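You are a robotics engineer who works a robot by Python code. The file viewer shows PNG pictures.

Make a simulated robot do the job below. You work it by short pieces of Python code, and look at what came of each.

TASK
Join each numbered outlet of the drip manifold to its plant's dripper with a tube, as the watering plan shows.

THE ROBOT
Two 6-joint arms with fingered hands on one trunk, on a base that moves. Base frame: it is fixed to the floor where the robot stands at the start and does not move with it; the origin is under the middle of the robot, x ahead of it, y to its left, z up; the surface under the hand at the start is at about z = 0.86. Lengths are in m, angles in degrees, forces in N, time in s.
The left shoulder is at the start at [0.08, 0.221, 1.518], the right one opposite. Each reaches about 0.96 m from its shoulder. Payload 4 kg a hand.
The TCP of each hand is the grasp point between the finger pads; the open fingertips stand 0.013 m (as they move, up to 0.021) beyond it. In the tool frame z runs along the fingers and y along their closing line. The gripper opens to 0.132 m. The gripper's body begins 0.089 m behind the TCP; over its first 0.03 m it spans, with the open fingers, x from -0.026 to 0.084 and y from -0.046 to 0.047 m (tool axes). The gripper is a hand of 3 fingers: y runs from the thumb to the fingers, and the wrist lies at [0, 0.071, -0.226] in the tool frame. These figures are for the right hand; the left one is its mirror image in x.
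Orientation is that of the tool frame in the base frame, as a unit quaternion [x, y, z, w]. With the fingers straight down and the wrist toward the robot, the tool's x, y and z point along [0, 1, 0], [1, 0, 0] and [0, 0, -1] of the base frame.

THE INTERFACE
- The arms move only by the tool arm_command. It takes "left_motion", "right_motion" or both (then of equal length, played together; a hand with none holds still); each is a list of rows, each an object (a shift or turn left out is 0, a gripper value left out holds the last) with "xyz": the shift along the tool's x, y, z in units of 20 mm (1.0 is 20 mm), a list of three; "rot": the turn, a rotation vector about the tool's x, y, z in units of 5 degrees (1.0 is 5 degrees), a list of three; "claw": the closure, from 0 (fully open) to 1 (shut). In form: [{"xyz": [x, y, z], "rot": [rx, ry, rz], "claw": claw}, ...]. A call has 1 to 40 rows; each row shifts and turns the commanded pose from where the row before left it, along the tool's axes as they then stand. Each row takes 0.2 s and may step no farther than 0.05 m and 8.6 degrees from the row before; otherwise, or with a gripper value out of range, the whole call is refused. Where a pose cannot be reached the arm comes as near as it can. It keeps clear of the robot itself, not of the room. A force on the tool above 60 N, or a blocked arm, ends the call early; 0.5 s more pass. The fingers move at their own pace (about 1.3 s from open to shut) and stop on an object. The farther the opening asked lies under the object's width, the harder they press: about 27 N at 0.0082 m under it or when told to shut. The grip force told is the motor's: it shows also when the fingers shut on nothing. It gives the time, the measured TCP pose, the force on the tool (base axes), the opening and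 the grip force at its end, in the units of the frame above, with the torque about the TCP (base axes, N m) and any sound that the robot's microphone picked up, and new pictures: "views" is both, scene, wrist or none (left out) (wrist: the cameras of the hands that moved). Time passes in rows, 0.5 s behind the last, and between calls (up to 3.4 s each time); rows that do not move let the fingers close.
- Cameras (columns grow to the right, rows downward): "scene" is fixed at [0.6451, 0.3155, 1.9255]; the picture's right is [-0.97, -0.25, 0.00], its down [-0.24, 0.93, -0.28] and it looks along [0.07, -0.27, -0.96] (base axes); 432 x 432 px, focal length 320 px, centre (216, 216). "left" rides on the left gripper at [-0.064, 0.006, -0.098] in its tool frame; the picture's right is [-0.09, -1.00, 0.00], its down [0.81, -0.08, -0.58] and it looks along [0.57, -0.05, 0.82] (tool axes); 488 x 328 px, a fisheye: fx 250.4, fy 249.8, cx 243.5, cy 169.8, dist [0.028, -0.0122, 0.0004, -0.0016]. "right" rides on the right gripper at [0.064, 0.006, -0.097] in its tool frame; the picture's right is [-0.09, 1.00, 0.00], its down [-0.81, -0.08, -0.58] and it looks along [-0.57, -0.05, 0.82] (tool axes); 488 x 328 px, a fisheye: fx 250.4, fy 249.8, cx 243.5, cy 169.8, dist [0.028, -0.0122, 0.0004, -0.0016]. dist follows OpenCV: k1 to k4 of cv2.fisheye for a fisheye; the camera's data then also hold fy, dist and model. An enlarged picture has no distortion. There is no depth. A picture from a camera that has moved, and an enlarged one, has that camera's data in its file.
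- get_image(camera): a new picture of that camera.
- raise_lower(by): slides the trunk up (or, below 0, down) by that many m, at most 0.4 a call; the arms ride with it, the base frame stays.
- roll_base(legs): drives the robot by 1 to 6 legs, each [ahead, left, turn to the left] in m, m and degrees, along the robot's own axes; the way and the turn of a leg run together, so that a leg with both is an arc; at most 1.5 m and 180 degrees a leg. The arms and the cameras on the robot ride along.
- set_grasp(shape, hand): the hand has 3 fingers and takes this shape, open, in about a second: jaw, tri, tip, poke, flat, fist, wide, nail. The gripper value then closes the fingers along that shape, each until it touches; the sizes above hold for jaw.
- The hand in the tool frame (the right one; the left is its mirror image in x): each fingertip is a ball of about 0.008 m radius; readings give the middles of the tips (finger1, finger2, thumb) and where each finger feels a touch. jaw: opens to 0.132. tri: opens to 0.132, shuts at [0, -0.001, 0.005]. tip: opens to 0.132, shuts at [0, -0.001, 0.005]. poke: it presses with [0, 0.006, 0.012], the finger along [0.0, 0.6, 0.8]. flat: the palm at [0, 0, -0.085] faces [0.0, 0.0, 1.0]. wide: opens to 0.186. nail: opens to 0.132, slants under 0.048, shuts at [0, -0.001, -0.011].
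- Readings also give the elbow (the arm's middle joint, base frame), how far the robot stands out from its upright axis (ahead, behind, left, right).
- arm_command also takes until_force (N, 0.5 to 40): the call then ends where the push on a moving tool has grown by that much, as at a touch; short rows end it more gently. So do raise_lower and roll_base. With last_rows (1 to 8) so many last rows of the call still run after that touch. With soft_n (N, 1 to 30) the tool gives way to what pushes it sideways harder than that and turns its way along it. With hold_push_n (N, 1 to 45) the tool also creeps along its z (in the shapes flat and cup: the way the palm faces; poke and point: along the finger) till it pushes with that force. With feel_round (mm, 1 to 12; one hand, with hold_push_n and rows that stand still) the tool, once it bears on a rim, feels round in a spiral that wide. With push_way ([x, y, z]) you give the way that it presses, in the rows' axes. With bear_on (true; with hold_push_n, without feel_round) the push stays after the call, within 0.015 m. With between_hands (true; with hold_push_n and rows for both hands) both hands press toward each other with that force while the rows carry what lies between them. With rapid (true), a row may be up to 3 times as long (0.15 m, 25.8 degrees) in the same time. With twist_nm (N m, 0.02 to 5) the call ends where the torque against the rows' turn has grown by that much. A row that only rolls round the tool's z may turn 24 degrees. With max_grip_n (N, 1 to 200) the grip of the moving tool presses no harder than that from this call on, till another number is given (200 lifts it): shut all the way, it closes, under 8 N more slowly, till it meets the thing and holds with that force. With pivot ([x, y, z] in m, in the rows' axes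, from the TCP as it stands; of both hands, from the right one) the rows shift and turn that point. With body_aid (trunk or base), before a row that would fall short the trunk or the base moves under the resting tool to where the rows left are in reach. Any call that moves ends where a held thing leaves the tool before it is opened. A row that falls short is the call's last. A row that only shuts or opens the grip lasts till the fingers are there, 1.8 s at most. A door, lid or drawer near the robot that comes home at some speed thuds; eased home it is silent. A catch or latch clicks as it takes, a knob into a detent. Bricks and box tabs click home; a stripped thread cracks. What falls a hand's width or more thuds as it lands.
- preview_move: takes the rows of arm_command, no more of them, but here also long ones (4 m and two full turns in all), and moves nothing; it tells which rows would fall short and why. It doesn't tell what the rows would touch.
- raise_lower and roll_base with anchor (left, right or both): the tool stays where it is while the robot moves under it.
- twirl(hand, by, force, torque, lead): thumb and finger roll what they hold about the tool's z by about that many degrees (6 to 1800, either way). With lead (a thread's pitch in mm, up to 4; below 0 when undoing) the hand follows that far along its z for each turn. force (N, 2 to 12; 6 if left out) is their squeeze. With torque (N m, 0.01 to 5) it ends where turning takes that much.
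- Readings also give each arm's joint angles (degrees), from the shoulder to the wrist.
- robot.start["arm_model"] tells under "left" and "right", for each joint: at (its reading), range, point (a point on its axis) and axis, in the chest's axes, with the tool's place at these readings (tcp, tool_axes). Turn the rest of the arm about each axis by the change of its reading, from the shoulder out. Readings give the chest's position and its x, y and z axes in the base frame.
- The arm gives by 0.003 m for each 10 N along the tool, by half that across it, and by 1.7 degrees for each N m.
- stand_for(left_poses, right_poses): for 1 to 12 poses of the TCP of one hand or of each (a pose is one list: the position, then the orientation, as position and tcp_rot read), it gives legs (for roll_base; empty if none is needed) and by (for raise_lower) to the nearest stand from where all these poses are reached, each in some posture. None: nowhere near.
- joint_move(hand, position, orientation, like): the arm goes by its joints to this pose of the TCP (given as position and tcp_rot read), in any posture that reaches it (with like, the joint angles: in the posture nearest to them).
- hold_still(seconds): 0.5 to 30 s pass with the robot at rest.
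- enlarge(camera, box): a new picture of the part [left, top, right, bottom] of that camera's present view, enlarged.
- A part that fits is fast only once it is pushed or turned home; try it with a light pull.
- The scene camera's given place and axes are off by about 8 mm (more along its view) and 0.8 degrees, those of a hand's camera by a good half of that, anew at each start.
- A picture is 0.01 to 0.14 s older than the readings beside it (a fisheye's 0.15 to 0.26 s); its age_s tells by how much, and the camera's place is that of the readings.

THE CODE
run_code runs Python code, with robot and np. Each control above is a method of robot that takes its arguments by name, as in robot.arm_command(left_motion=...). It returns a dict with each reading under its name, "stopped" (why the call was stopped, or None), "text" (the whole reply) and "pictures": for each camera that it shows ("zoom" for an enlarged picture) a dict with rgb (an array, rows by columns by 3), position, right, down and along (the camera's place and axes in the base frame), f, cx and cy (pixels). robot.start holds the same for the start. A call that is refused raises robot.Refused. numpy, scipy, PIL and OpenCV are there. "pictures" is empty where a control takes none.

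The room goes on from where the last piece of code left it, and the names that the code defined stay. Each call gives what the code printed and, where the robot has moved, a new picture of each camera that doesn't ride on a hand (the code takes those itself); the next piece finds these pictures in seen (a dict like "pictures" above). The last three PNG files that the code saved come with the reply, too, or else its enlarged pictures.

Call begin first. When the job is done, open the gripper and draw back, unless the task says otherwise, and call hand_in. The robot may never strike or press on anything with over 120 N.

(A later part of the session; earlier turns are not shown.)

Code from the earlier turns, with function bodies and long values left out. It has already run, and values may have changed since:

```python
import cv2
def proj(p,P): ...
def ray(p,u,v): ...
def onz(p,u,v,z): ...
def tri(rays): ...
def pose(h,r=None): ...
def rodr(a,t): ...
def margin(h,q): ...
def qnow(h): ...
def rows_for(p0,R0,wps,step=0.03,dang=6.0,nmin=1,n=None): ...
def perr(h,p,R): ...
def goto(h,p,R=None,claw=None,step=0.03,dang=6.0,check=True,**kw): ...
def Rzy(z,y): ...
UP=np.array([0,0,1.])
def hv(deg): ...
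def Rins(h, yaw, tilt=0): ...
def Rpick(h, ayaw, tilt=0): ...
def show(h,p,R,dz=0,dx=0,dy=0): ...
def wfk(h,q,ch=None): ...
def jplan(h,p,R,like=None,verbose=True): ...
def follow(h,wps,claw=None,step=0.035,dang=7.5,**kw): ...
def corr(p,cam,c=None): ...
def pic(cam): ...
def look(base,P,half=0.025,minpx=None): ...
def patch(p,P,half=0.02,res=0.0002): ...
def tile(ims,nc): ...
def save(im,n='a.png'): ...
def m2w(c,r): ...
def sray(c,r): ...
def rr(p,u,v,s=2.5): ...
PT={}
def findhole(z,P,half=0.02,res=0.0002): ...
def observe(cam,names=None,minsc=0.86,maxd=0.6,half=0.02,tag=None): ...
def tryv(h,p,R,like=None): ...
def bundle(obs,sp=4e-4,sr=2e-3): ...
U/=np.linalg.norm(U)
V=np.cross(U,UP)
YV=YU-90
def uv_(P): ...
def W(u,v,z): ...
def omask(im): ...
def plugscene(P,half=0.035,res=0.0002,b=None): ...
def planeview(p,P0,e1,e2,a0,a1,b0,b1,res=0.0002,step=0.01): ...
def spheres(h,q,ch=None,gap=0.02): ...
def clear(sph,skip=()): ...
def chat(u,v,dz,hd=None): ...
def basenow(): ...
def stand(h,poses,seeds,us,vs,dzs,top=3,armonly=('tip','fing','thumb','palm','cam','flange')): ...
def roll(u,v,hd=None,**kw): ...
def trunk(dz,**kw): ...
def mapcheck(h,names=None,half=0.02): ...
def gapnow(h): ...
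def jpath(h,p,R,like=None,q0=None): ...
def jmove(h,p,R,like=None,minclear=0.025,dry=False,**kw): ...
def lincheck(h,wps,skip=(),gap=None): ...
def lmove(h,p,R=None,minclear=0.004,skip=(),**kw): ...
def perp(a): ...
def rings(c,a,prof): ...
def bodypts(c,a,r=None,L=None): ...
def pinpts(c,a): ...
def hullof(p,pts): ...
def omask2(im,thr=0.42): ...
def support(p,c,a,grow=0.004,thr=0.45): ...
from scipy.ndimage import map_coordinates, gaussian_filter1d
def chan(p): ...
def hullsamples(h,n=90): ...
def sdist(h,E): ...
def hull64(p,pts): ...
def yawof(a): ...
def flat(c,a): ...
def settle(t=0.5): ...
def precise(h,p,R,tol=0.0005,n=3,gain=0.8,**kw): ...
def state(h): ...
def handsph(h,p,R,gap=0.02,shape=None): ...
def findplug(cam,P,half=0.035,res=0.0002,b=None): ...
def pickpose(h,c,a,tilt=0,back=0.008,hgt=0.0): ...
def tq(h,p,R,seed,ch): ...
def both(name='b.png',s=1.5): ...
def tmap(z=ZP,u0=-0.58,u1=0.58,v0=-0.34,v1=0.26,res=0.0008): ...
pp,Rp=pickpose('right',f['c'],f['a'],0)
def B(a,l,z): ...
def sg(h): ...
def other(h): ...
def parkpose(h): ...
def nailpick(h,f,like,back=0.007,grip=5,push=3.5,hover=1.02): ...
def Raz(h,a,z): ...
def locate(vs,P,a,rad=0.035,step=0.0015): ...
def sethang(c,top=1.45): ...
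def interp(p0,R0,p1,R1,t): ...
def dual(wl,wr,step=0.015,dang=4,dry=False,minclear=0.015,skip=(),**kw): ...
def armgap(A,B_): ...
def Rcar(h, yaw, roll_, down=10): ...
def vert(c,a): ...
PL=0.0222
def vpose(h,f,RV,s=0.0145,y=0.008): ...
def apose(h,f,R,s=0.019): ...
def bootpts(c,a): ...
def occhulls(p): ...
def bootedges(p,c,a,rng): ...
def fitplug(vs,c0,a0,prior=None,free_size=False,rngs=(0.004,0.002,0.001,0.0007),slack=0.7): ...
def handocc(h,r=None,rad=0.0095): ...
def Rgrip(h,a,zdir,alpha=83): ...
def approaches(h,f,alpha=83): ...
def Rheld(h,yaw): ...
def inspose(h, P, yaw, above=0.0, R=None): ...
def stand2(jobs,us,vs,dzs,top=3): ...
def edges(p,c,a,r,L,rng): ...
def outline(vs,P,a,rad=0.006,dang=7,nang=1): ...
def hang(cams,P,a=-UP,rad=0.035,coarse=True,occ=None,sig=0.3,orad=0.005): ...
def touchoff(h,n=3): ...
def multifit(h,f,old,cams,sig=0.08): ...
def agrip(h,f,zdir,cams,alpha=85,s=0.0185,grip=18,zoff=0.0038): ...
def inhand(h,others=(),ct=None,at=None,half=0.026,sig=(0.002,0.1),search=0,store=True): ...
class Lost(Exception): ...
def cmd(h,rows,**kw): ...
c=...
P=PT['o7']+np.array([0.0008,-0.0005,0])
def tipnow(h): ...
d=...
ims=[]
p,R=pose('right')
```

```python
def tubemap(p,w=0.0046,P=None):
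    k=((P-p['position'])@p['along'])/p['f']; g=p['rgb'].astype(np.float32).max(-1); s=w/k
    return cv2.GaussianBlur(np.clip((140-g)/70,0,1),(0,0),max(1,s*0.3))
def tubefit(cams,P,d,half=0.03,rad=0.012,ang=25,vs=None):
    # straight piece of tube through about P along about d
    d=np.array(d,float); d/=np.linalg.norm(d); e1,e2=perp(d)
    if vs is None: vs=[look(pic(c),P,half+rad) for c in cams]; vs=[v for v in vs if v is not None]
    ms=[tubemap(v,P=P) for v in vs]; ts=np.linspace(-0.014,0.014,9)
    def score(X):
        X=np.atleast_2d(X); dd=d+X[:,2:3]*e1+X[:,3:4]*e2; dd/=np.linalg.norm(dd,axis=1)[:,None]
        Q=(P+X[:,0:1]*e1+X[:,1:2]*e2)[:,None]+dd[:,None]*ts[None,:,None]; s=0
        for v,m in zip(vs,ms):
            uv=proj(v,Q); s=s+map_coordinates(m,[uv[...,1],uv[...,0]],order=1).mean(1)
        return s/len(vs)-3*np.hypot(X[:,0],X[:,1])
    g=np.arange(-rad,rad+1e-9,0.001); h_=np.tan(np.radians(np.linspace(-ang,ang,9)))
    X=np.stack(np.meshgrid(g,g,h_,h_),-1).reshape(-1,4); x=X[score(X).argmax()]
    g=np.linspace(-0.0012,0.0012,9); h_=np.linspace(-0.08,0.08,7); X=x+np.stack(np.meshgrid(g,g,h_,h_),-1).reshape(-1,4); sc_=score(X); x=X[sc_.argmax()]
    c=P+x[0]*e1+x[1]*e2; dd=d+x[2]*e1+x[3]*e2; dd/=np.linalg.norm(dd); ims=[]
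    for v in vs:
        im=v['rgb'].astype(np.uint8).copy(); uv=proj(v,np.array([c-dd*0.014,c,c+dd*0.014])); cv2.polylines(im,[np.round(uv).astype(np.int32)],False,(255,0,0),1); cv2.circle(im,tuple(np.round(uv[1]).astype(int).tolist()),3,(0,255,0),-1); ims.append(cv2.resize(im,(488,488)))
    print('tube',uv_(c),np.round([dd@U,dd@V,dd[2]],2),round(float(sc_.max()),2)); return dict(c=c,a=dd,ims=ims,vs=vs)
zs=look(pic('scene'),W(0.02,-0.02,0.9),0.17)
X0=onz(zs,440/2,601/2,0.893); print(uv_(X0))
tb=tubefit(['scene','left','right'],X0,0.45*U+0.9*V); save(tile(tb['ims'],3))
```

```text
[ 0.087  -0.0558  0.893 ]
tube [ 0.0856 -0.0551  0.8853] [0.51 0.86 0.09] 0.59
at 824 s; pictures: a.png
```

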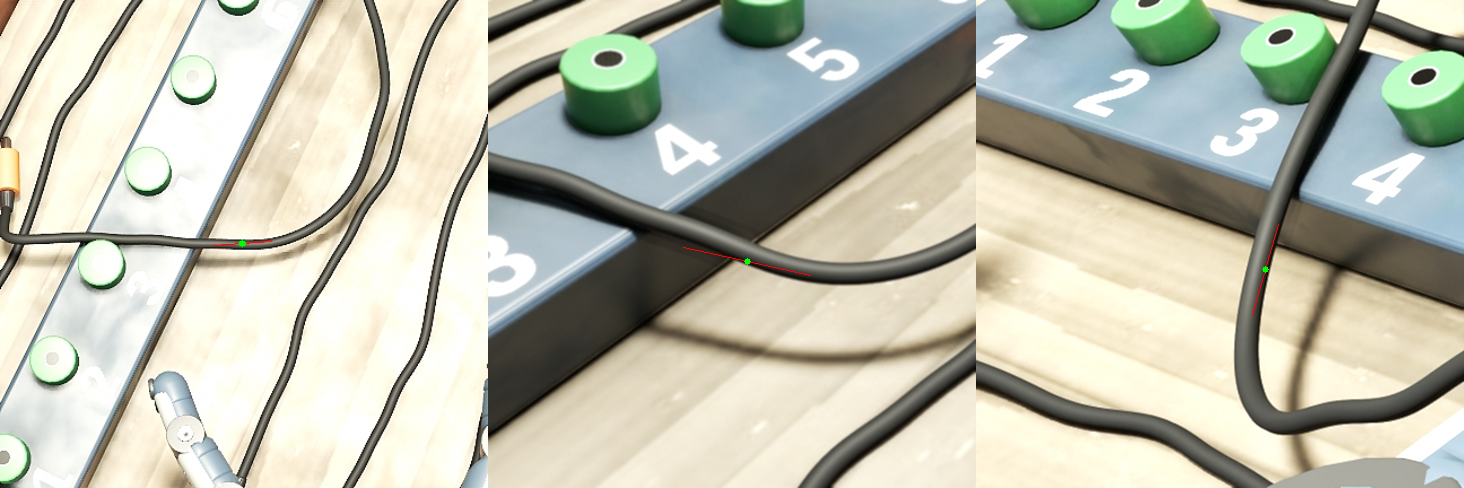

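```python
lmove('left',W(0.30,-0.14,1.08),Rins('left',YV-35,12),claw=0.6)
d=np.array([0.53*U+0.83*V+0.17*UP])[0]; d/=np.linalg.norm(d); c=tb['c']-d*0.004+UP*0.001
R=Rgrip('right',d,-UP,90); pp=c-R[:,2]*0.003
print(clear(handsph('right',pp,R,0.024)))
jmove('right',pp+UP*0.14-V*0.03,R,like=[-20,25,70,-30,-70,-80],claw=0.82)
lmove('right',pp+UP*0.05); settle()
tb=tubefit(['right','left'],c,d,rad=0.006); ims=tb['ims']
R=Rgrip('right',tb['a'],-UP,90); pp=tb['c']-R[:,2]*0.003; print(clear(handsph('right',pp,R,0.024)))
print(precise('right',pp,R,step=0.008,tol=0.0008)); state('right')
tb=tubefit(['right','left'],tb['c'],tb['a'],rad=0.004); p,R=pose('right'); print(R.T@(tb['c']-p)*1000)
save(tile(ims+tb['ims'],2))
```

```text
Traceback (most recent call last):
  File "code94", line 2, in <module>
    lmove('left',W(0.30,-0.14,1.08),Rins('left',YV-35,12),claw=0.6)
    ~~~~~^^^^^^^^^^^^^^^^^^^^^^^^^^^^^^^^^^^^^^^^^^^^^^^^^^^^^^^^^^
  File "code21", line 37, in lmove
    R=pose(h)[1] if R is None else R; c=lincheck(h,[(np.asarray(p,float),R)],skip)
                                        ~~~~~~~~^^^^^^^^^^^^^^^^^^^^^^^^^^^^^^^^^^
  File "code21", line 31, in lincheck
    if e>2e-3 or np.abs(q2-q).max()>30: raise Exception('linear path fails at %s q %s'%(uv_(p),np.round(q2)))
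                                        ^^^^^^^^^^^^^^^^^^^^^^^^^^^^^^^^^^^^^^^^^^^^^^^^^^^^^^^^^^^^^^^^^^^^^
Exception: linear path fails at [ 0.3  -0.14  1.08] q [  39.   -2.  112.   89. -115.   26.]
at 824 s; pictures: none, as the robot has not moved
```

```python
lmove('left',W(0.20,-0.10,1.05),Rins('left',YV-35,10),claw=0.6)
roll(0.07,-0.70)
lmove('left',W(0.30,-0.12,1.06),Rins('left',YV-38,12))
d=np.array([0.53*U+0.83*V+0.17*UP])[0]; d/=np.linalg.norm(d); c=tb['c']-d*0.004+UP*0.001
R=Rgrip('right',d,-UP,90); pp=c-R[:,2]*0.003
print(clear(handsph('right',pp,R,0.024)))
lmove('right',W(-0.08,-0.15,1.08))
jmove('right',pp+UP*0.16-V*0.04,R,like=[-20,25,70,-30,-70,-80],claw=0.82)
lmove('right',pp+UP*0.05); settle()
tb=tubefit(['right','left'],c,d,rad=0.006); ims=tb['ims']
R=Rgrip('right',tb['a'],-UP,90); pp=tb['c']-R[:,2]*0.003; print(clear(handsph('right',pp,R,0.024)))
print(precise('right',pp,R,step=0.008,tol=0.0008)); state('right')
tb=tubefit(['right','left'],tb['c'],tb['a'],rad=0.004); p,R=pose('right'); print(R.T@(tb['c']-p)*1000)
save(tile(ims+tb['ims'],2))
```

```text
base [  0.07   -0.699  -0.101 -10.2  ]
(-0.0022, 'thumb', 'manifold')
right [ 17  -8 121  76 -88  34] -> [ -31   30   93  -42 -107 -107] clear (0.0903, 'tip', 'manifold', 0.69) uvz range [-0.08 -0.14  1.01] [ 0.08 -0.08  1.08]
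tube [ 0.0867 -0.0586  0.8764] [ 0.52  0.77 -0.38] 0.51
(-0.01, 'thumb', 'manifold')
goto err right [0.0151 8.0522]
[-0.072  -1.0939 14.5296]
right uvz [ 0.0863 -0.0576  0.8937] gap 0.0237 grip 0.0 F [0.06, -0.08, 0.02] touch None tips [[0.0113, 0.0195, 0.0067], [-0.0121, 0.0194, 0.0054], [-0.0001, -0.0213, 0.0045]]
tube [ 0.0882 -0.0593  0.8769] [ 0.33  0.53 -0.79] 0.48
[-3.7537  2.5696 16.3338]
at 846 s; pictures: scene, a.png
```

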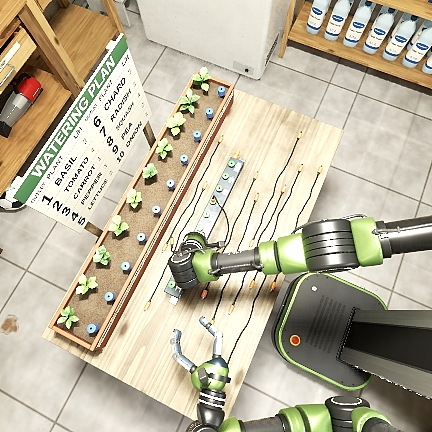

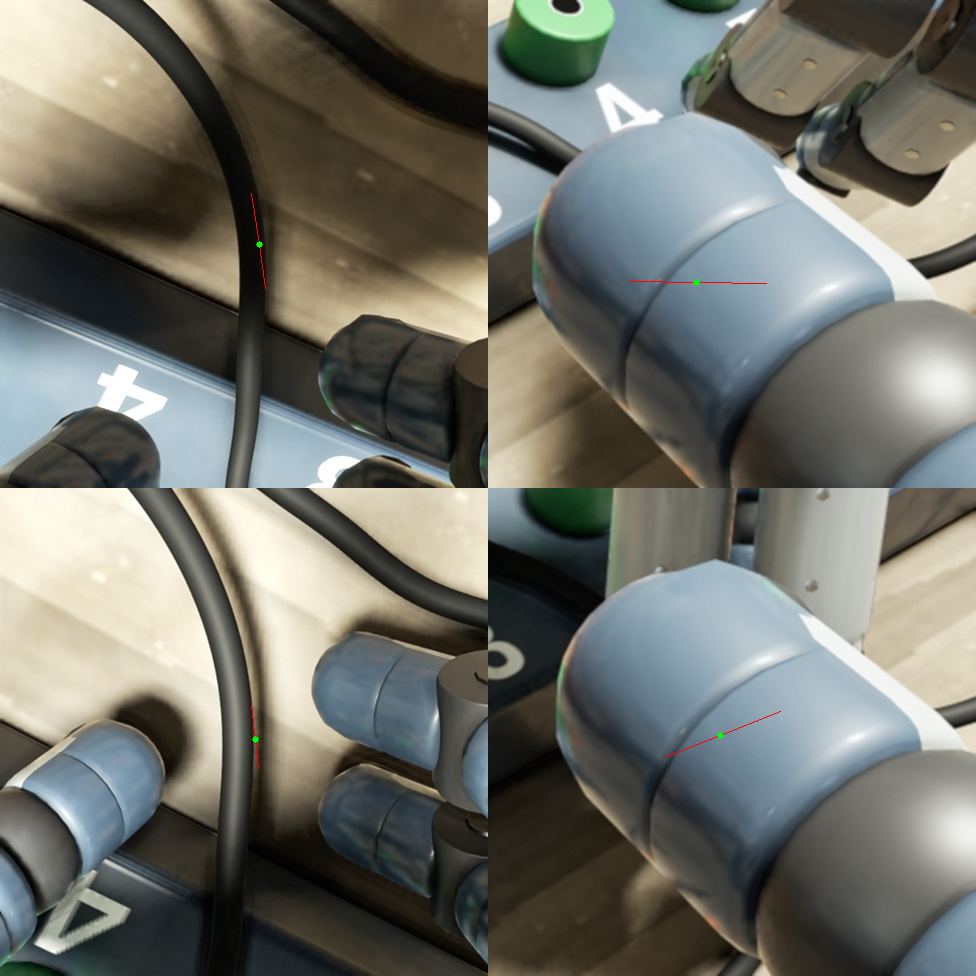

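```python
print(qnow('right'))
p,R=pose('right'); r=goto('right',p+UP*0.06,check=False); settle(); print(r['text'][:300]); print(pose('right')[0]-p,qnow('right'),perr('right',p+UP*0.06,R))
```

```text
[-29.7  58.8  12.7 -41.1 -84.  -90.2]
time: 846.9
left_position: [0.7133, 0.3759, 1.0596]
left_tcp_rot: [0.318, 0.71, -0.258, 0.572]
left_force: [0.6, 0.2, -0.1]
left_wrist_torque: [-0.01, 0.01, 0.01]
left_finger_gap: 0.0532
left_finger_force: 0.1
left_shape: jaw
left_fingertips: [[-0.0112, 0.0344, 0.0052], [0.0113, 0.034, 0.0047], [0.0
[-0.0007 -0.0003  0.061 ] [ -29.7   49.2   42.6  -41.5  -99.4 -103.6] (np.float64(0.00125698050899761), np.float64(0.2734077074540785))
at 847 s; pictures: scene
```

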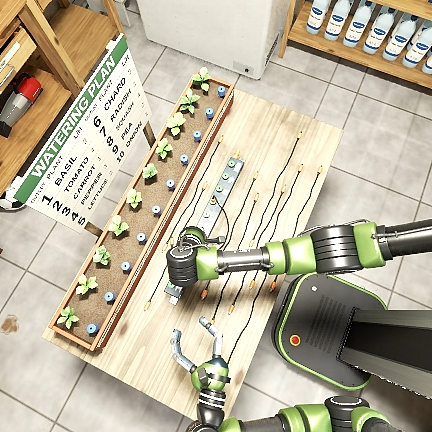

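```python
def precise(h,p,R,tol=0.0005,n=3,gain=0.8,**kw):
    c=lincheck(h,[(np.asarray(p,float),R)])
    if c[2][2]<15: raise Exception('arm too stretched %s'%(c,))
    goto(h,p,R,**kw); settle(0.6)
    for i in range(n):
        e=perr(h,p,R)
        if e[0]>0.005: raise Exception('pose not reached %s'%(e,))
        if e[0]<tol and e[1]<0.6: break
        p0,R0=pose(h); goto(h,p0+(p-p0)*gain,R,check=False); settle(0.6)
    return (pose(h)[0]-p)*1000
cmd('left',[{'claw':0.0}])
roll(0.03,-0.66,anchor='both'); trunk(-0.15,anchor='both')
d=0.53*U+0.83*V+0.17*UP; d/=np.linalg.norm(d); c=W(0.0856,-0.0551,0.886)-d*0.006
R=Rgrip('right',d,-UP,90); pp=c-R[:,2]*0.003
lmove('right',pp+UP*0.05,R); settle()
tb=tubefit(['right','left'],c,d,rad=0.004,ang=10); save(tile(tb['ims'],2)); print(lincheck('right',[(pp,R)]))
```

```text
base [  0.033  -0.666  -0.101 -10.1  ]
tube [ 0.0845 -0.0623  0.8893] [0.51 0.85 0.12] 0.96
((-0.0005, 'thumb', 'manifold'), 16, array([-34.,  28.,  77., -40., -95., -93.]))
at 855 s; pictures: scene, a.png
```

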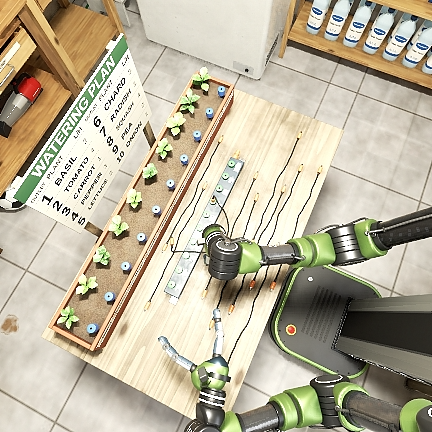

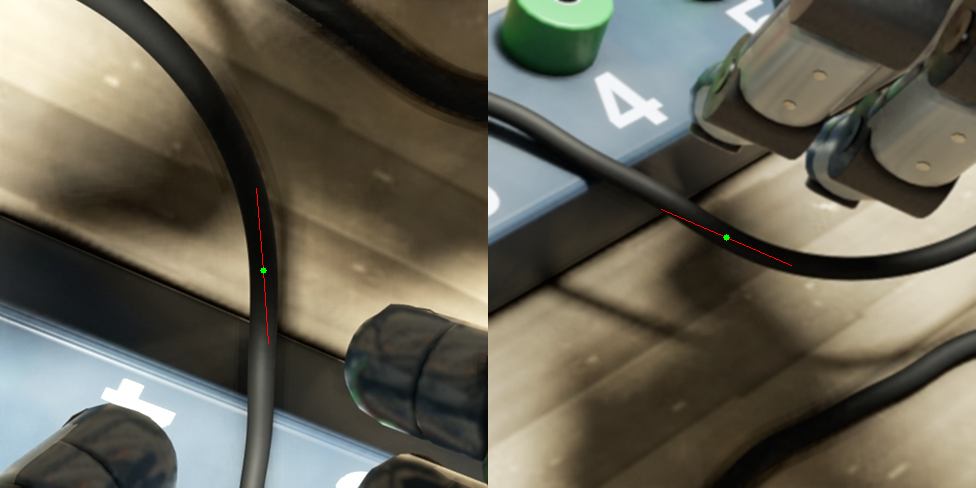

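```python
R=Rgrip('right',tb['a'],-UP,90); pp=tb['c']-R[:,2]*0.0035
print(precise('right',pp,R,step=0.008,tol=0.0007)); state('right')
ims=[look(pic('right'),tb['c'],0.035)['rgb'],look(pic('left'),tb['c'],0.035)['rgb']]
cmd('right',[{'claw':c} for c in (0.86,0.89,0.92,0.94)],max_grip_n=5); cmd('right',[{'claw':1.0},{}],max_grip_n=5); settle(); state('right')
ims+=[look(pic('right'),tb['c'],0.035)['rgb']]
lmove('right',pose('right')[0]+UP*0.04,step=0.008,minclear=-1); settle(); state('right')
ims+=[look(pic('right'),pose('right')[0],0.035)['rgb']]
save(tile(ims,2)); both()
```

```text
[0.6352 0.1967 2.0332]
right uvz [ 0.0846 -0.062   0.8948] gap 0.0237 grip 0.0 F [0.12, 0.13, 0.0] touch None tips [[0.0113, 0.0195, 0.0067], [-0.0121, 0.0194, 0.0054], [-0.0001, -0.0213, 0.0045]]
right uvz [ 0.0846 -0.0621  0.8949] gap 0.0 grip 4.8 F [-0.19, 0.08, 0.89] touch None tips [[0.0113, 0.0055, 0.0067], [-0.0121, 0.0077, 0.0072], [0.0004, -0.0096, 0.0057]]
right uvz [ 0.0848 -0.0615  0.9339] gap 0.0 grip 5.4 F [0.18, -0.23, -0.32] touch None tips [[0.0113, 0.0055, 0.0067], [-0.0121, 0.0077, 0.0072], [-0.0004, -0.0075, 0.006]]
at 867 s; pictures: scene, a.png, b.png
```

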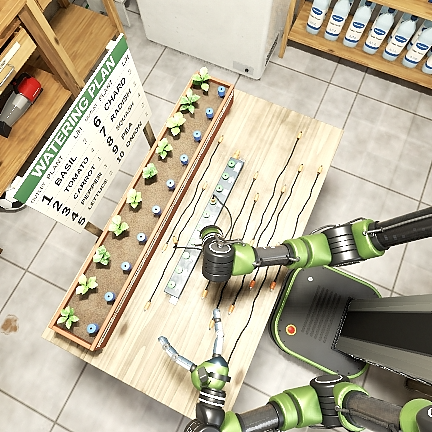

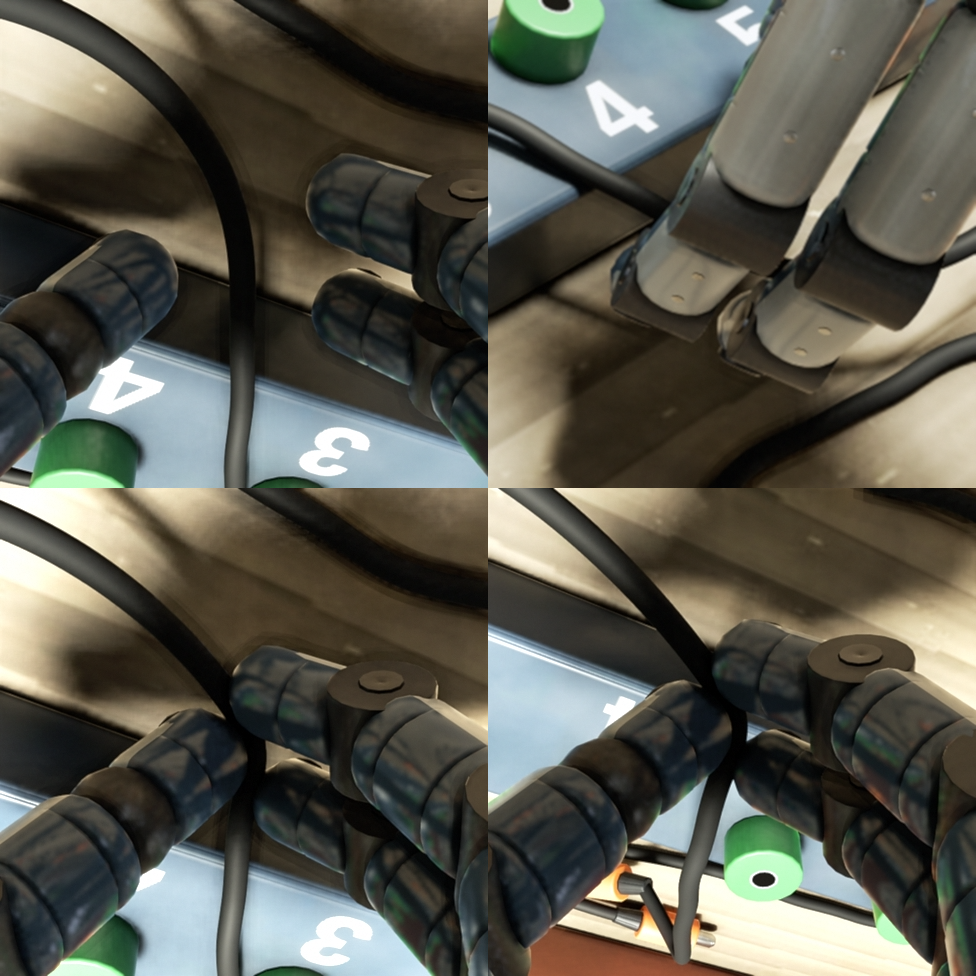

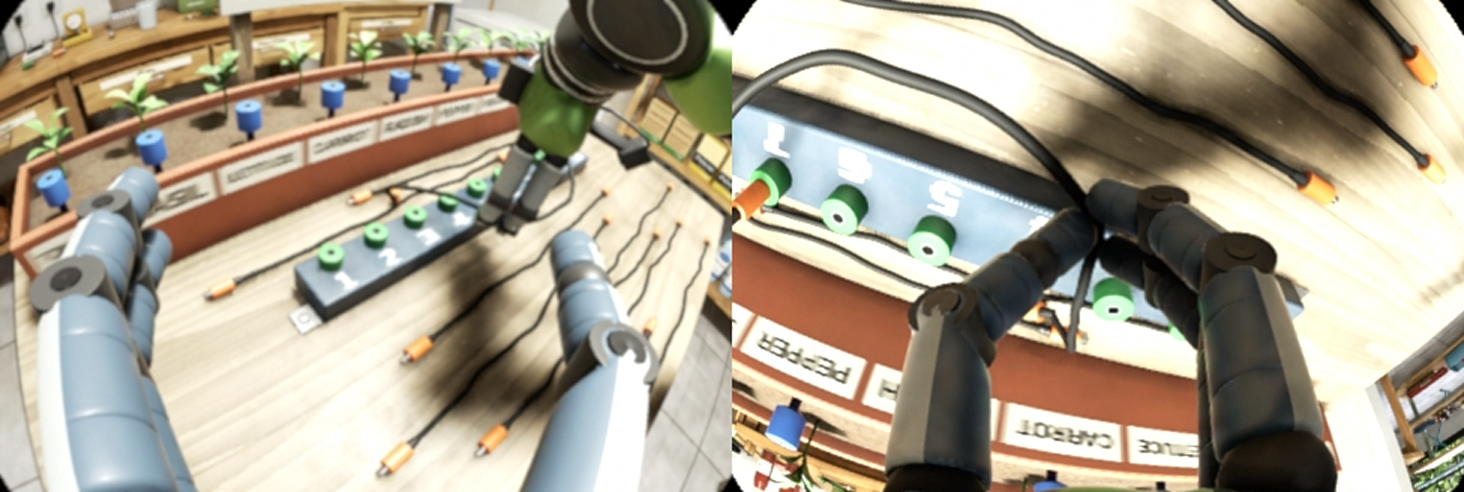

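```python
lmove('right',W(0.05,-0.06,0.97),Rpick('right',YV+35,0),step=0.01)
lmove('left',W(0.33,-0.14,1.02),Rins('left',YV-38,8))
trunk(-0.07)
lmove('right',W(0.01,-0.06,1.07),Rpick('right',YV+65,5),step=0.01,dang=3); settle(1.5); state('right')
both(); save(cv2.resize(look(pic('scene'),W(0.05,-0.03,1.0),0.15)['rgb'],None,fx=2,fy=2),'a.png')
```

```text
Traceback (most recent call last):
  File "code99", line 3, in <module>
    lmove('left',W(0.33,-0.14,1.02),Rins('left',YV-38,8))
    ~~~~~^^^^^^^^^^^^^^^^^^^^^^^^^^^^^^^^^^^^^^^^^^^^^^^^
  File "code21", line 37, in lmove
    R=pose(h)[1] if R is None else R; c=lincheck(h,[(np.asarray(p,float),R)],skip)
                                        ~~~~~~~~^^^^^^^^^^^^^^^^^^^^^^^^^^^^^^^^^^
  File "code21", line 31, in lincheck
    if e>2e-3 or np.abs(q2-q).max()>30: raise Exception('linear path fails at %s q %s'%(uv_(p),np.round(q2)))
                                        ^^^^^^^^^^^^^^^^^^^^^^^^^^^^^^^^^^^^^^^^^^^^^^^^^^^^^^^^^^^^^^^^^^^^^
Exception: linear path fails at [ 0.3087 -0.1262  1.0463] q [  36.    6.  105.   91. -115.   27.]
at 869 s; pictures: scene
```

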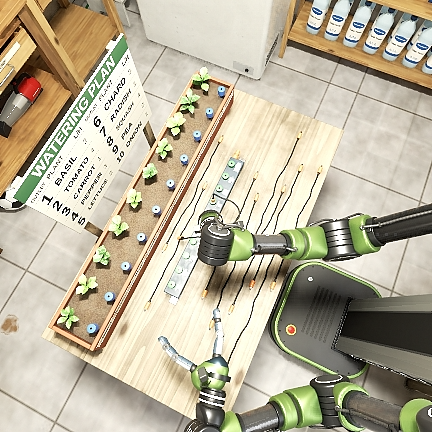

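```python
trunk(-0.07)
lmove('right',W(0.01,-0.06,1.07),Rpick('right',YV+65,5),step=0.01,dang=3)
lmove('left',W(0.25,-0.13,1.05),Rins('left',YV-38,5)); settle(1.5); state('right')
both(); save(cv2.resize(look(pic('scene'),W(0.05,-0.03,1.0),0.15)['rgb'],None,fx=2,fy=2),'a.png')
```

```text
right uvz [ 0.0107 -0.0601  1.0705] gap 0.0 grip 4.6 F [-0.11, -0.03, -0.01] touch None tips [[0.0113, 0.0055, 0.0067], [-0.0121, 0.0077, 0.0072], [-0.0004, -0.0075, 0.006]]
at 880 s; pictures: scene, b.png, a.png
```

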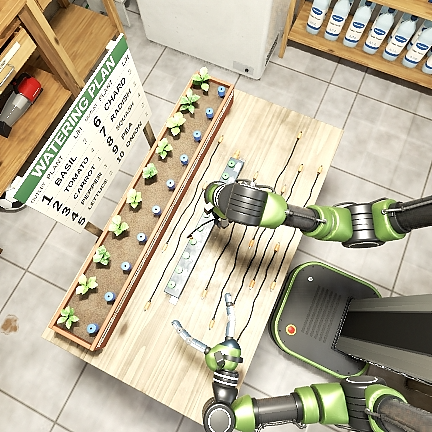

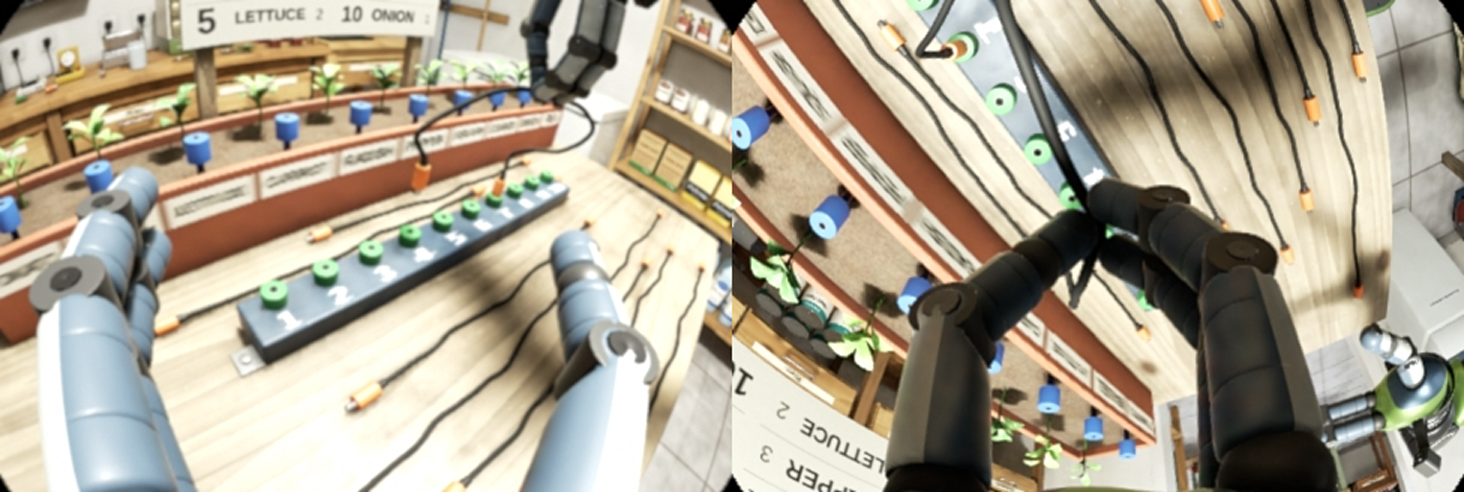

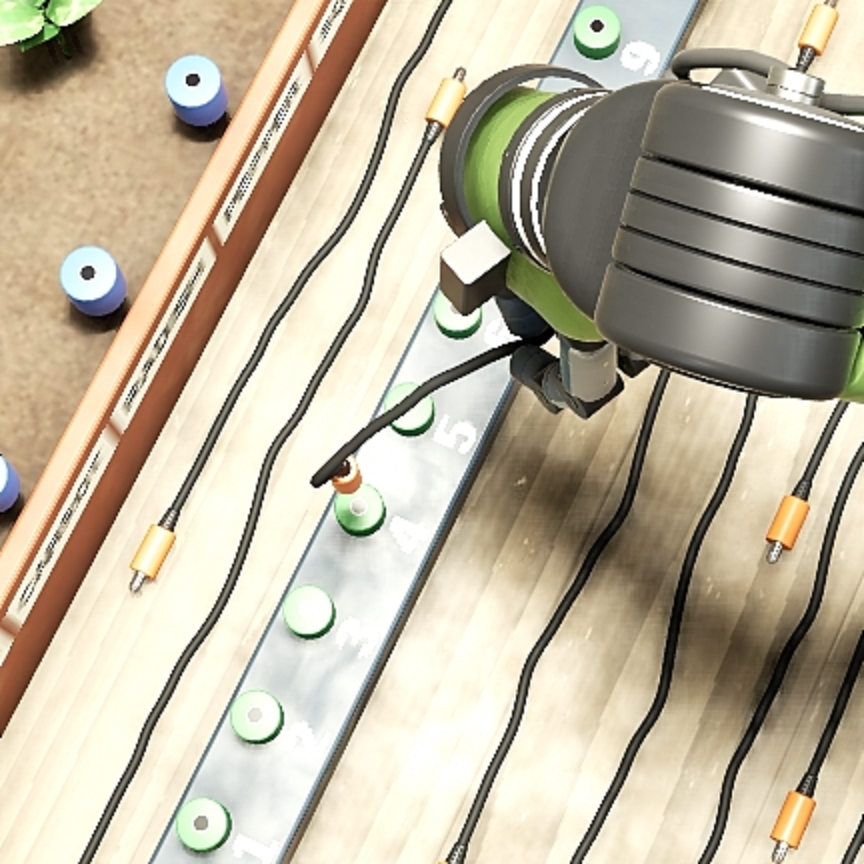

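```python
zs=look(pic('scene'),W(0.05,-0.03,1.0),0.15)
X,e_=tri([ray(zs,347/2,478/2),ray(pic('left'),421/1.5,176/1.5)]); print(uv_(X),e_)
f=hang(['left','scene'],X,rad=0.008)
zd=hv(YV-28); R=Rgrip('left',f['a'],zd,90); pa,_=apose('left',f,R)
print(armgap(handsph('left',pa,R,0.042),spheres('right',qnow('right'))),lincheck('left',[(pa-R[:,2]*0.06,R),(pa,R)]))
g=agrip('left',f,zd,['left','scene'],alpha=90,grip=8,zoff=0.0033)
```

```text
[ 0.0761 -0.0014  0.9681] [0.0003118959567062833, 0.0003118959567064632]
hang [0.0731 0.0009 0.9658] axis [ 0.018 -0.009 -1.   ] [(68, 34, 0.1), (43, 7, 0.01)] [-0.5  0.8] 55 330
(0.066, 'cam', 'fing') ((0.0347, 'wrist', 'table'), 10, array([ -2.,   8.,  71.,  94., -66., -12.]))
Traceback (most recent call last):
  File "code101", line 7, in <module>
    g=agrip('left',f,zd,['left','scene'],alpha=90,grip=8,zoff=0.0033)
  File "code83", line 20, in agrip
    lmove(h,pa-R[:,2]*0.06-side*0.035,R); settle(0.7); f=multifit(h,f,[],cams); old=f['vs']
    ~~~~~^^^^^^^^^^^^^^^^^^^^^^^^^^^^^^^
  File "code21", line 38, in lmove
    if c[0][0]<minclear: raise Exception('too close %s'%(c,))
                         ^^^^^^^^^^^^^^^^^^^^^^^^^^^^^^^^^^^^
Exception: too close ((0.0006, 'wrist', 'table'), 44, array([  2.,   1.,  73.,  94., -71., -16.]))
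at 882 s; pictures: scene, 1460_zoom.png, 1461_zoom.png, 1462_zoom.png
```

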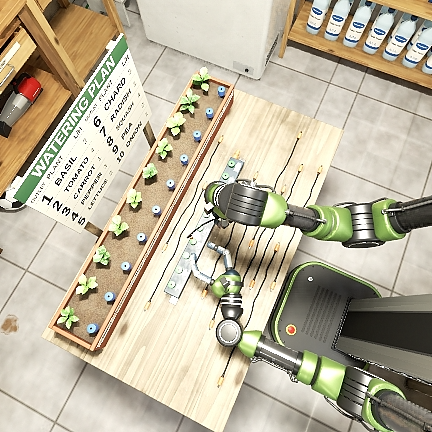

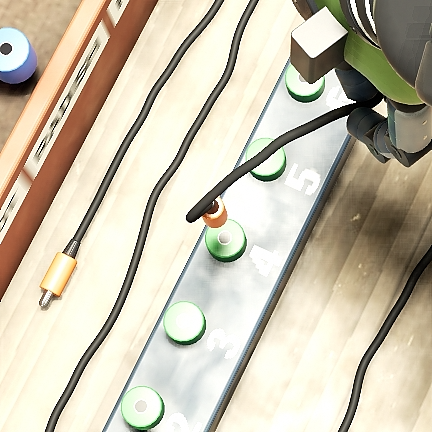

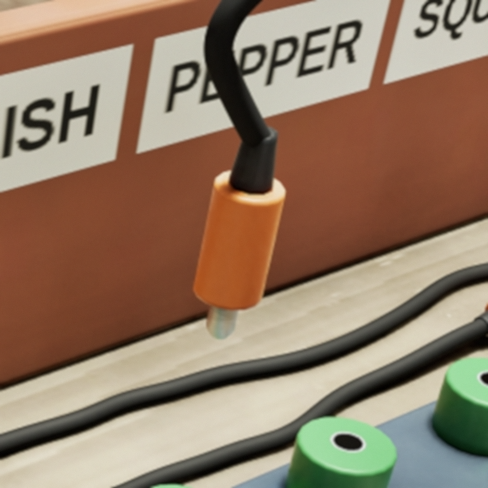

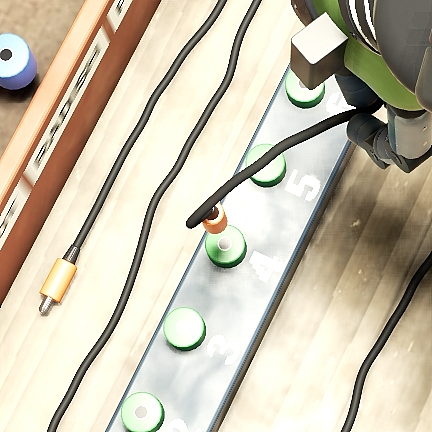

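```python
def agrip(h,f,zdir,cams,alpha=90,s=0.0185,grip=8,zoff=0.0033):
    R=Rgrip(h,f['a'],zdir,alpha)
    def ap_(f,R): return f['c']+f['a']*(PL/2-s)-R@np.array([0,0,zoff])
    pa=ap_(f,R)
    lmove(h,pa-R[:,2]*0.055+R[:,1]*0.045,R,claw=0.68,max_grip_n=200); settle(0.7); f=multifit(h,f,[],cams); old=f['vs']
    R=Rgrip(h,f['a'],zdir,alpha); pa=ap_(f,R)
    lmove(h,pa-R[:,2]*0.05,R); precise(h,pa,R,step=0.012,tol=0.0008,n=3)
    for k in range(3):
        f=multifit(h,f,old,[h]); p,Rm=pose(h); pa=ap_(f,Rm); e=Rm.T@(pa-p); print('  left to go (tool mm)',np.round(e*1000,1))
        if np.abs(e[[0,2]]).max()<0.0009 and abs(e[1])<0.002: break
        if k<2: precise(h,pa,R,tol=0.0006,n=4)
    ims=f['ims'][:2]
    if f['rms'][0][0]<30 or np.abs(e[[0,2]]).max()>0.0018: save(tile(f['ims'],3)); raise Exception('not centred')
    ct=Rm.T@(f['c']-p); at=Rm.T@f['a']; ct[1]=0.0005; at[1]=-0.08
    for k in range(4):
        cmd(h,[{'claw':c} for c in (0.74,0.78,0.82,0.85,0.88)],max_grip_n=4); cmd(h,[{'claw':1.0},{}],max_grip_n=4)
        t=touchoff(h)
        if t is None: state(h); raise Exception('not all fingers touch')
        d=(t[0]-t[1])[:,2]*1000; off=(d[0]+d[1])/4+d[2]/2; print('  touch z-offsets',np.round(d,1),'mean',round(off,1),'x',np.round(t[0][:,0]*1000,1))
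        if -1.3<off<1.1: break
        cmd(h,[{'claw':0.72},{}],max_grip_n=200); settle(1.0); p,Rm=pose(h); sh=np.clip(off*0.8e-3,-0.003,0.003); precise(h,p+Rm[:,2]*sh,R,tol=0.0006,n=4); ct[2]-=sh
    else: raise Exception('off the equator')
    cmd(h,[{'claw':1.0},{}],max_grip_n=grip); settle(0.5); state(h)
    g=inhand(h,[],ct,at); save(tile(ims+g['ims'],3)); return g
g=agrip('left',f,zd,['left','scene'])
```

```text
fit [0.0728 0.0009 0.9666] [ 0.013 -0.016 -1.   ] [67, 43] [-0.9  1.1]
  fit [0.0732 0.0017 0.9669] [ 0.015 -0.021 -1.   ] [74, 66, 43] [ 0.8  0.6 -0.1  1.1]
  left to go (tool mm) [-1.2  1.8  0.4]
  fit [0.074  0.0016 0.9655] [ 0.014 -0.02  -1.   ] [74, 67, 43] [ 1.6 -0.9  0.   0.1]
  left to go (tool mm) [ 1.4  2.4 -0.5]
  fit [0.0743 0.0021 0.9671] [ 0.015 -0.021 -1.   ] [76, 66, 43] [1.9 0.7 0.8 0.4]
  left to go (tool mm) [-0.5  0.4 -1. ]
  touch z-offsets [-3.2 -3.  -3.3] mean -3.2 x [-11.1  10.9   0.8]
left uvz [ 0.0766 -0.0021  0.9743] gap 0.0119 grip 3.8 F [-0.2, -0.05, 0.23] touch [None, [0.0115, 0.007, 0.0042], [0.0002, -0.0052, 0.0027]] tips [[-0.0118, 0.0127, 0.0046], [0.0124, 0.0137, 0.0051], [0.0005, -0.0124, 0.0029]]
Traceback (most recent call last):
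  File "code102", line 26, in <module>
    g=agrip('left',f,zd,['left','scene'])
  File "code102", line 19, in agrip
    if t is None: state(h); raise Exception('not all fingers touch')
                            ^^^^^^^^^^^^^^^^^^^^^^^^^^^^^^^^^^^^^^^^
Exception: not all fingers touch
at 918 s; pictures: scene, 1481_zoom.png, 1493_zoom.png, 1505_zoom.png
```

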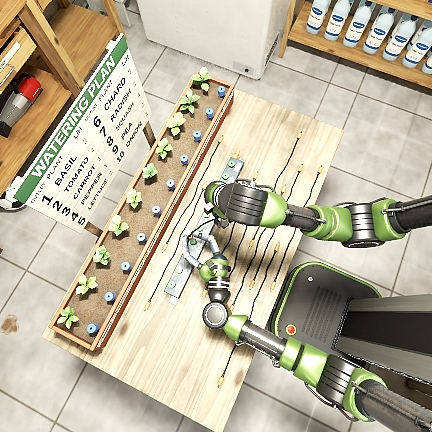

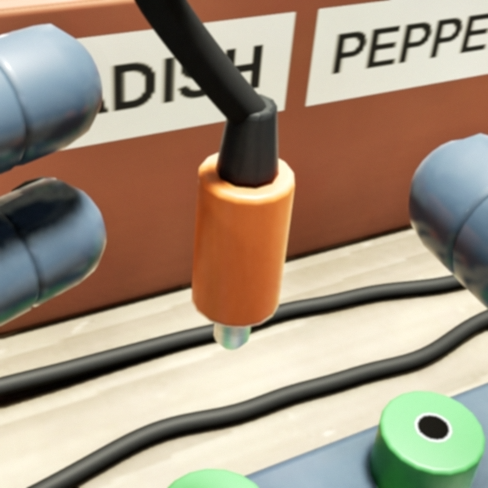

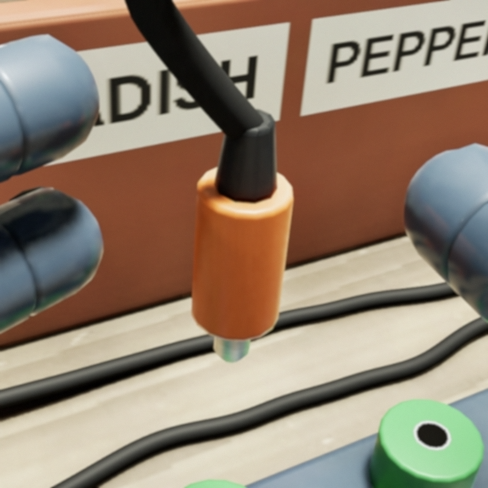

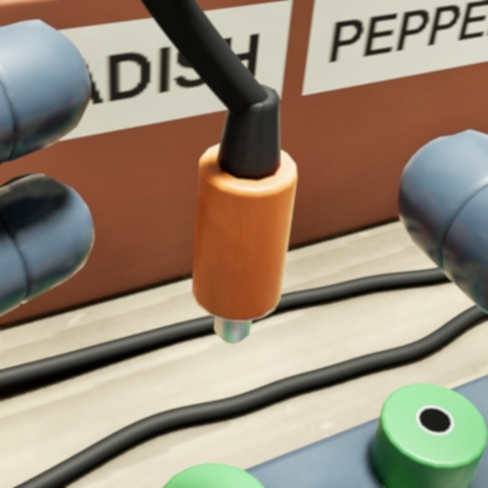

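```python
p,R=pose('left'); ims=[look(pic('left'),p+R[:,2]*0.004,0.03)['rgb'],look(pic('right'),p,0.04)['rgb']]
cmd('left',[{'claw':1.0},{}],max_grip_n=8); settle(1.0); state('left')
ims+=[look(pic('left'),p+R[:,2]*0.004,0.03)['rgb']]
save(tile(ims,3))
```

```text
left uvz [ 0.0767 -0.0021  0.9742] gap 0.0119 grip 8.2 F [0.12, 0.36, 0.11] touch [[-0.0106, 0.006, 0.0046], [0.0109, 0.0064, 0.0033], [-0.0004, -0.0057, 0.0031]] tips [[-0.0128, 0.0126, 0.0048], [0.0115, 0.0125, 0.0046], [0.0005, -0.0124, 0.0029]]
at 920 s; pictures: scene, a.png
```

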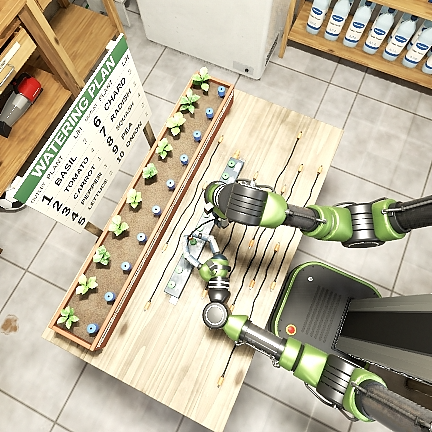

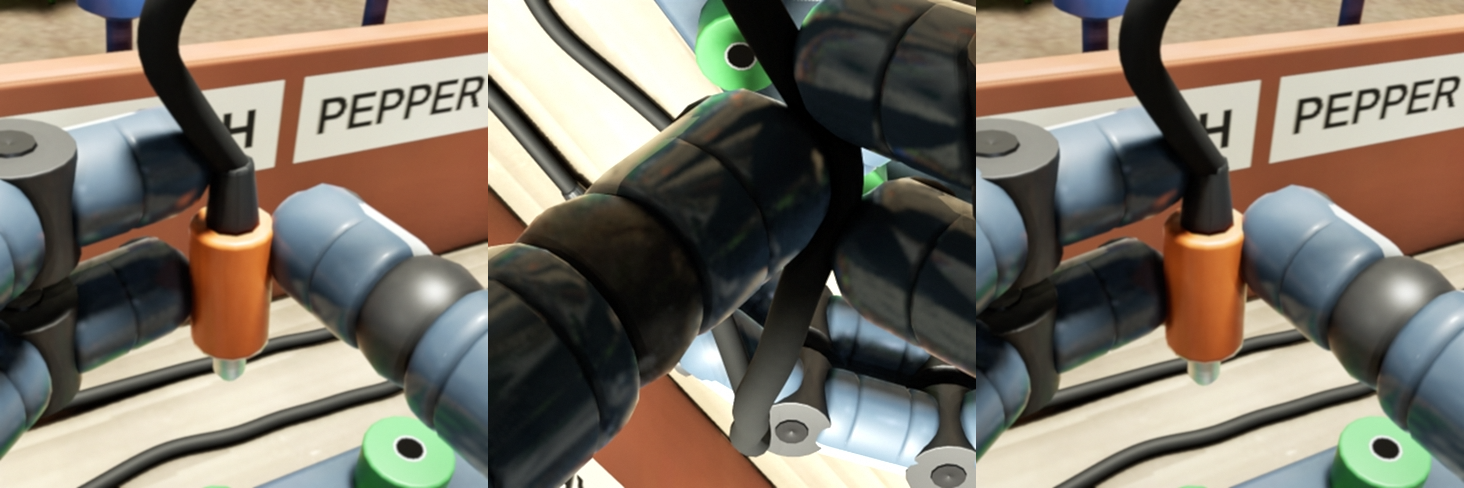

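```python
g=inhand('left',[],[0.0075,0,0.0036],[1,0,0]); ims=g['ims']
cmd('right',[{'claw':0.65},{}],max_grip_n=200)
lmove('right',W(-0.06,-0.05,1.17),Rpick('right',YV+60,15))
trunk(-0.06)
lmove('left',W(0.08,0.03,1.05),step=0.015)
jmove('right',W(-0.16,-0.02,1.14),Rins('right',YV+45,25),like=[10,15,85,75,-90,25],claw=0.0)
roll(0.04,-0.635)
lmove('left',*inspose('left',PT['d5'],-30,0.03),step=0.015)
lmove('right',W(-0.14,0.03,1.06),Rins('right',YV+45,10))
state('left'); g=inhand('left',['right','scene']); save(tile(ims+g['ims'],2)); both()
```

```text
left c [6.8 1.8 3.9] a [ 0.997 -0.068 -0.048] alpha 92.7 tip [27.9  0.4  2.9] [(31, 24, 0.04)] []
right [ -14   30  113  -19 -103 -141] -> [  20   22   93   79 -113   36] clear (0.1552, 'fing', 'plants', 0.91) uvz range [-0.16 -0.05  1.14] [-0.02  0.01  1.19]
base [  0.042  -0.634  -0.059 -10.3  ]
left uvz [0.0468 0.1268 1.0467] gap 0.0118 grip 8.3 F [0.6, 1.2, 0.2] touch [[-0.0106, 0.0057, 0.0032], [0.0107, 0.007, 0.0047], [0.0, -0.0045, 0.0035]] tips [[-0.0128, 0.0126, 0.0048], [0.0115, 0.0125, 0.0046], [-0.0004, -0.0112, 0.0032]]
left c [8.1 1.4 3.1] a [ 0.998 -0.067 -0.004] alpha 90.2 tip [29.2 -0.   3. ] [(31, 23, 0.12), (21, 7, 0.08), (26, 19, 0.02)] [ 0.9 -1.8 -0.2 -0.1]
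at 941 s; pictures: scene, a.png, b.png
```

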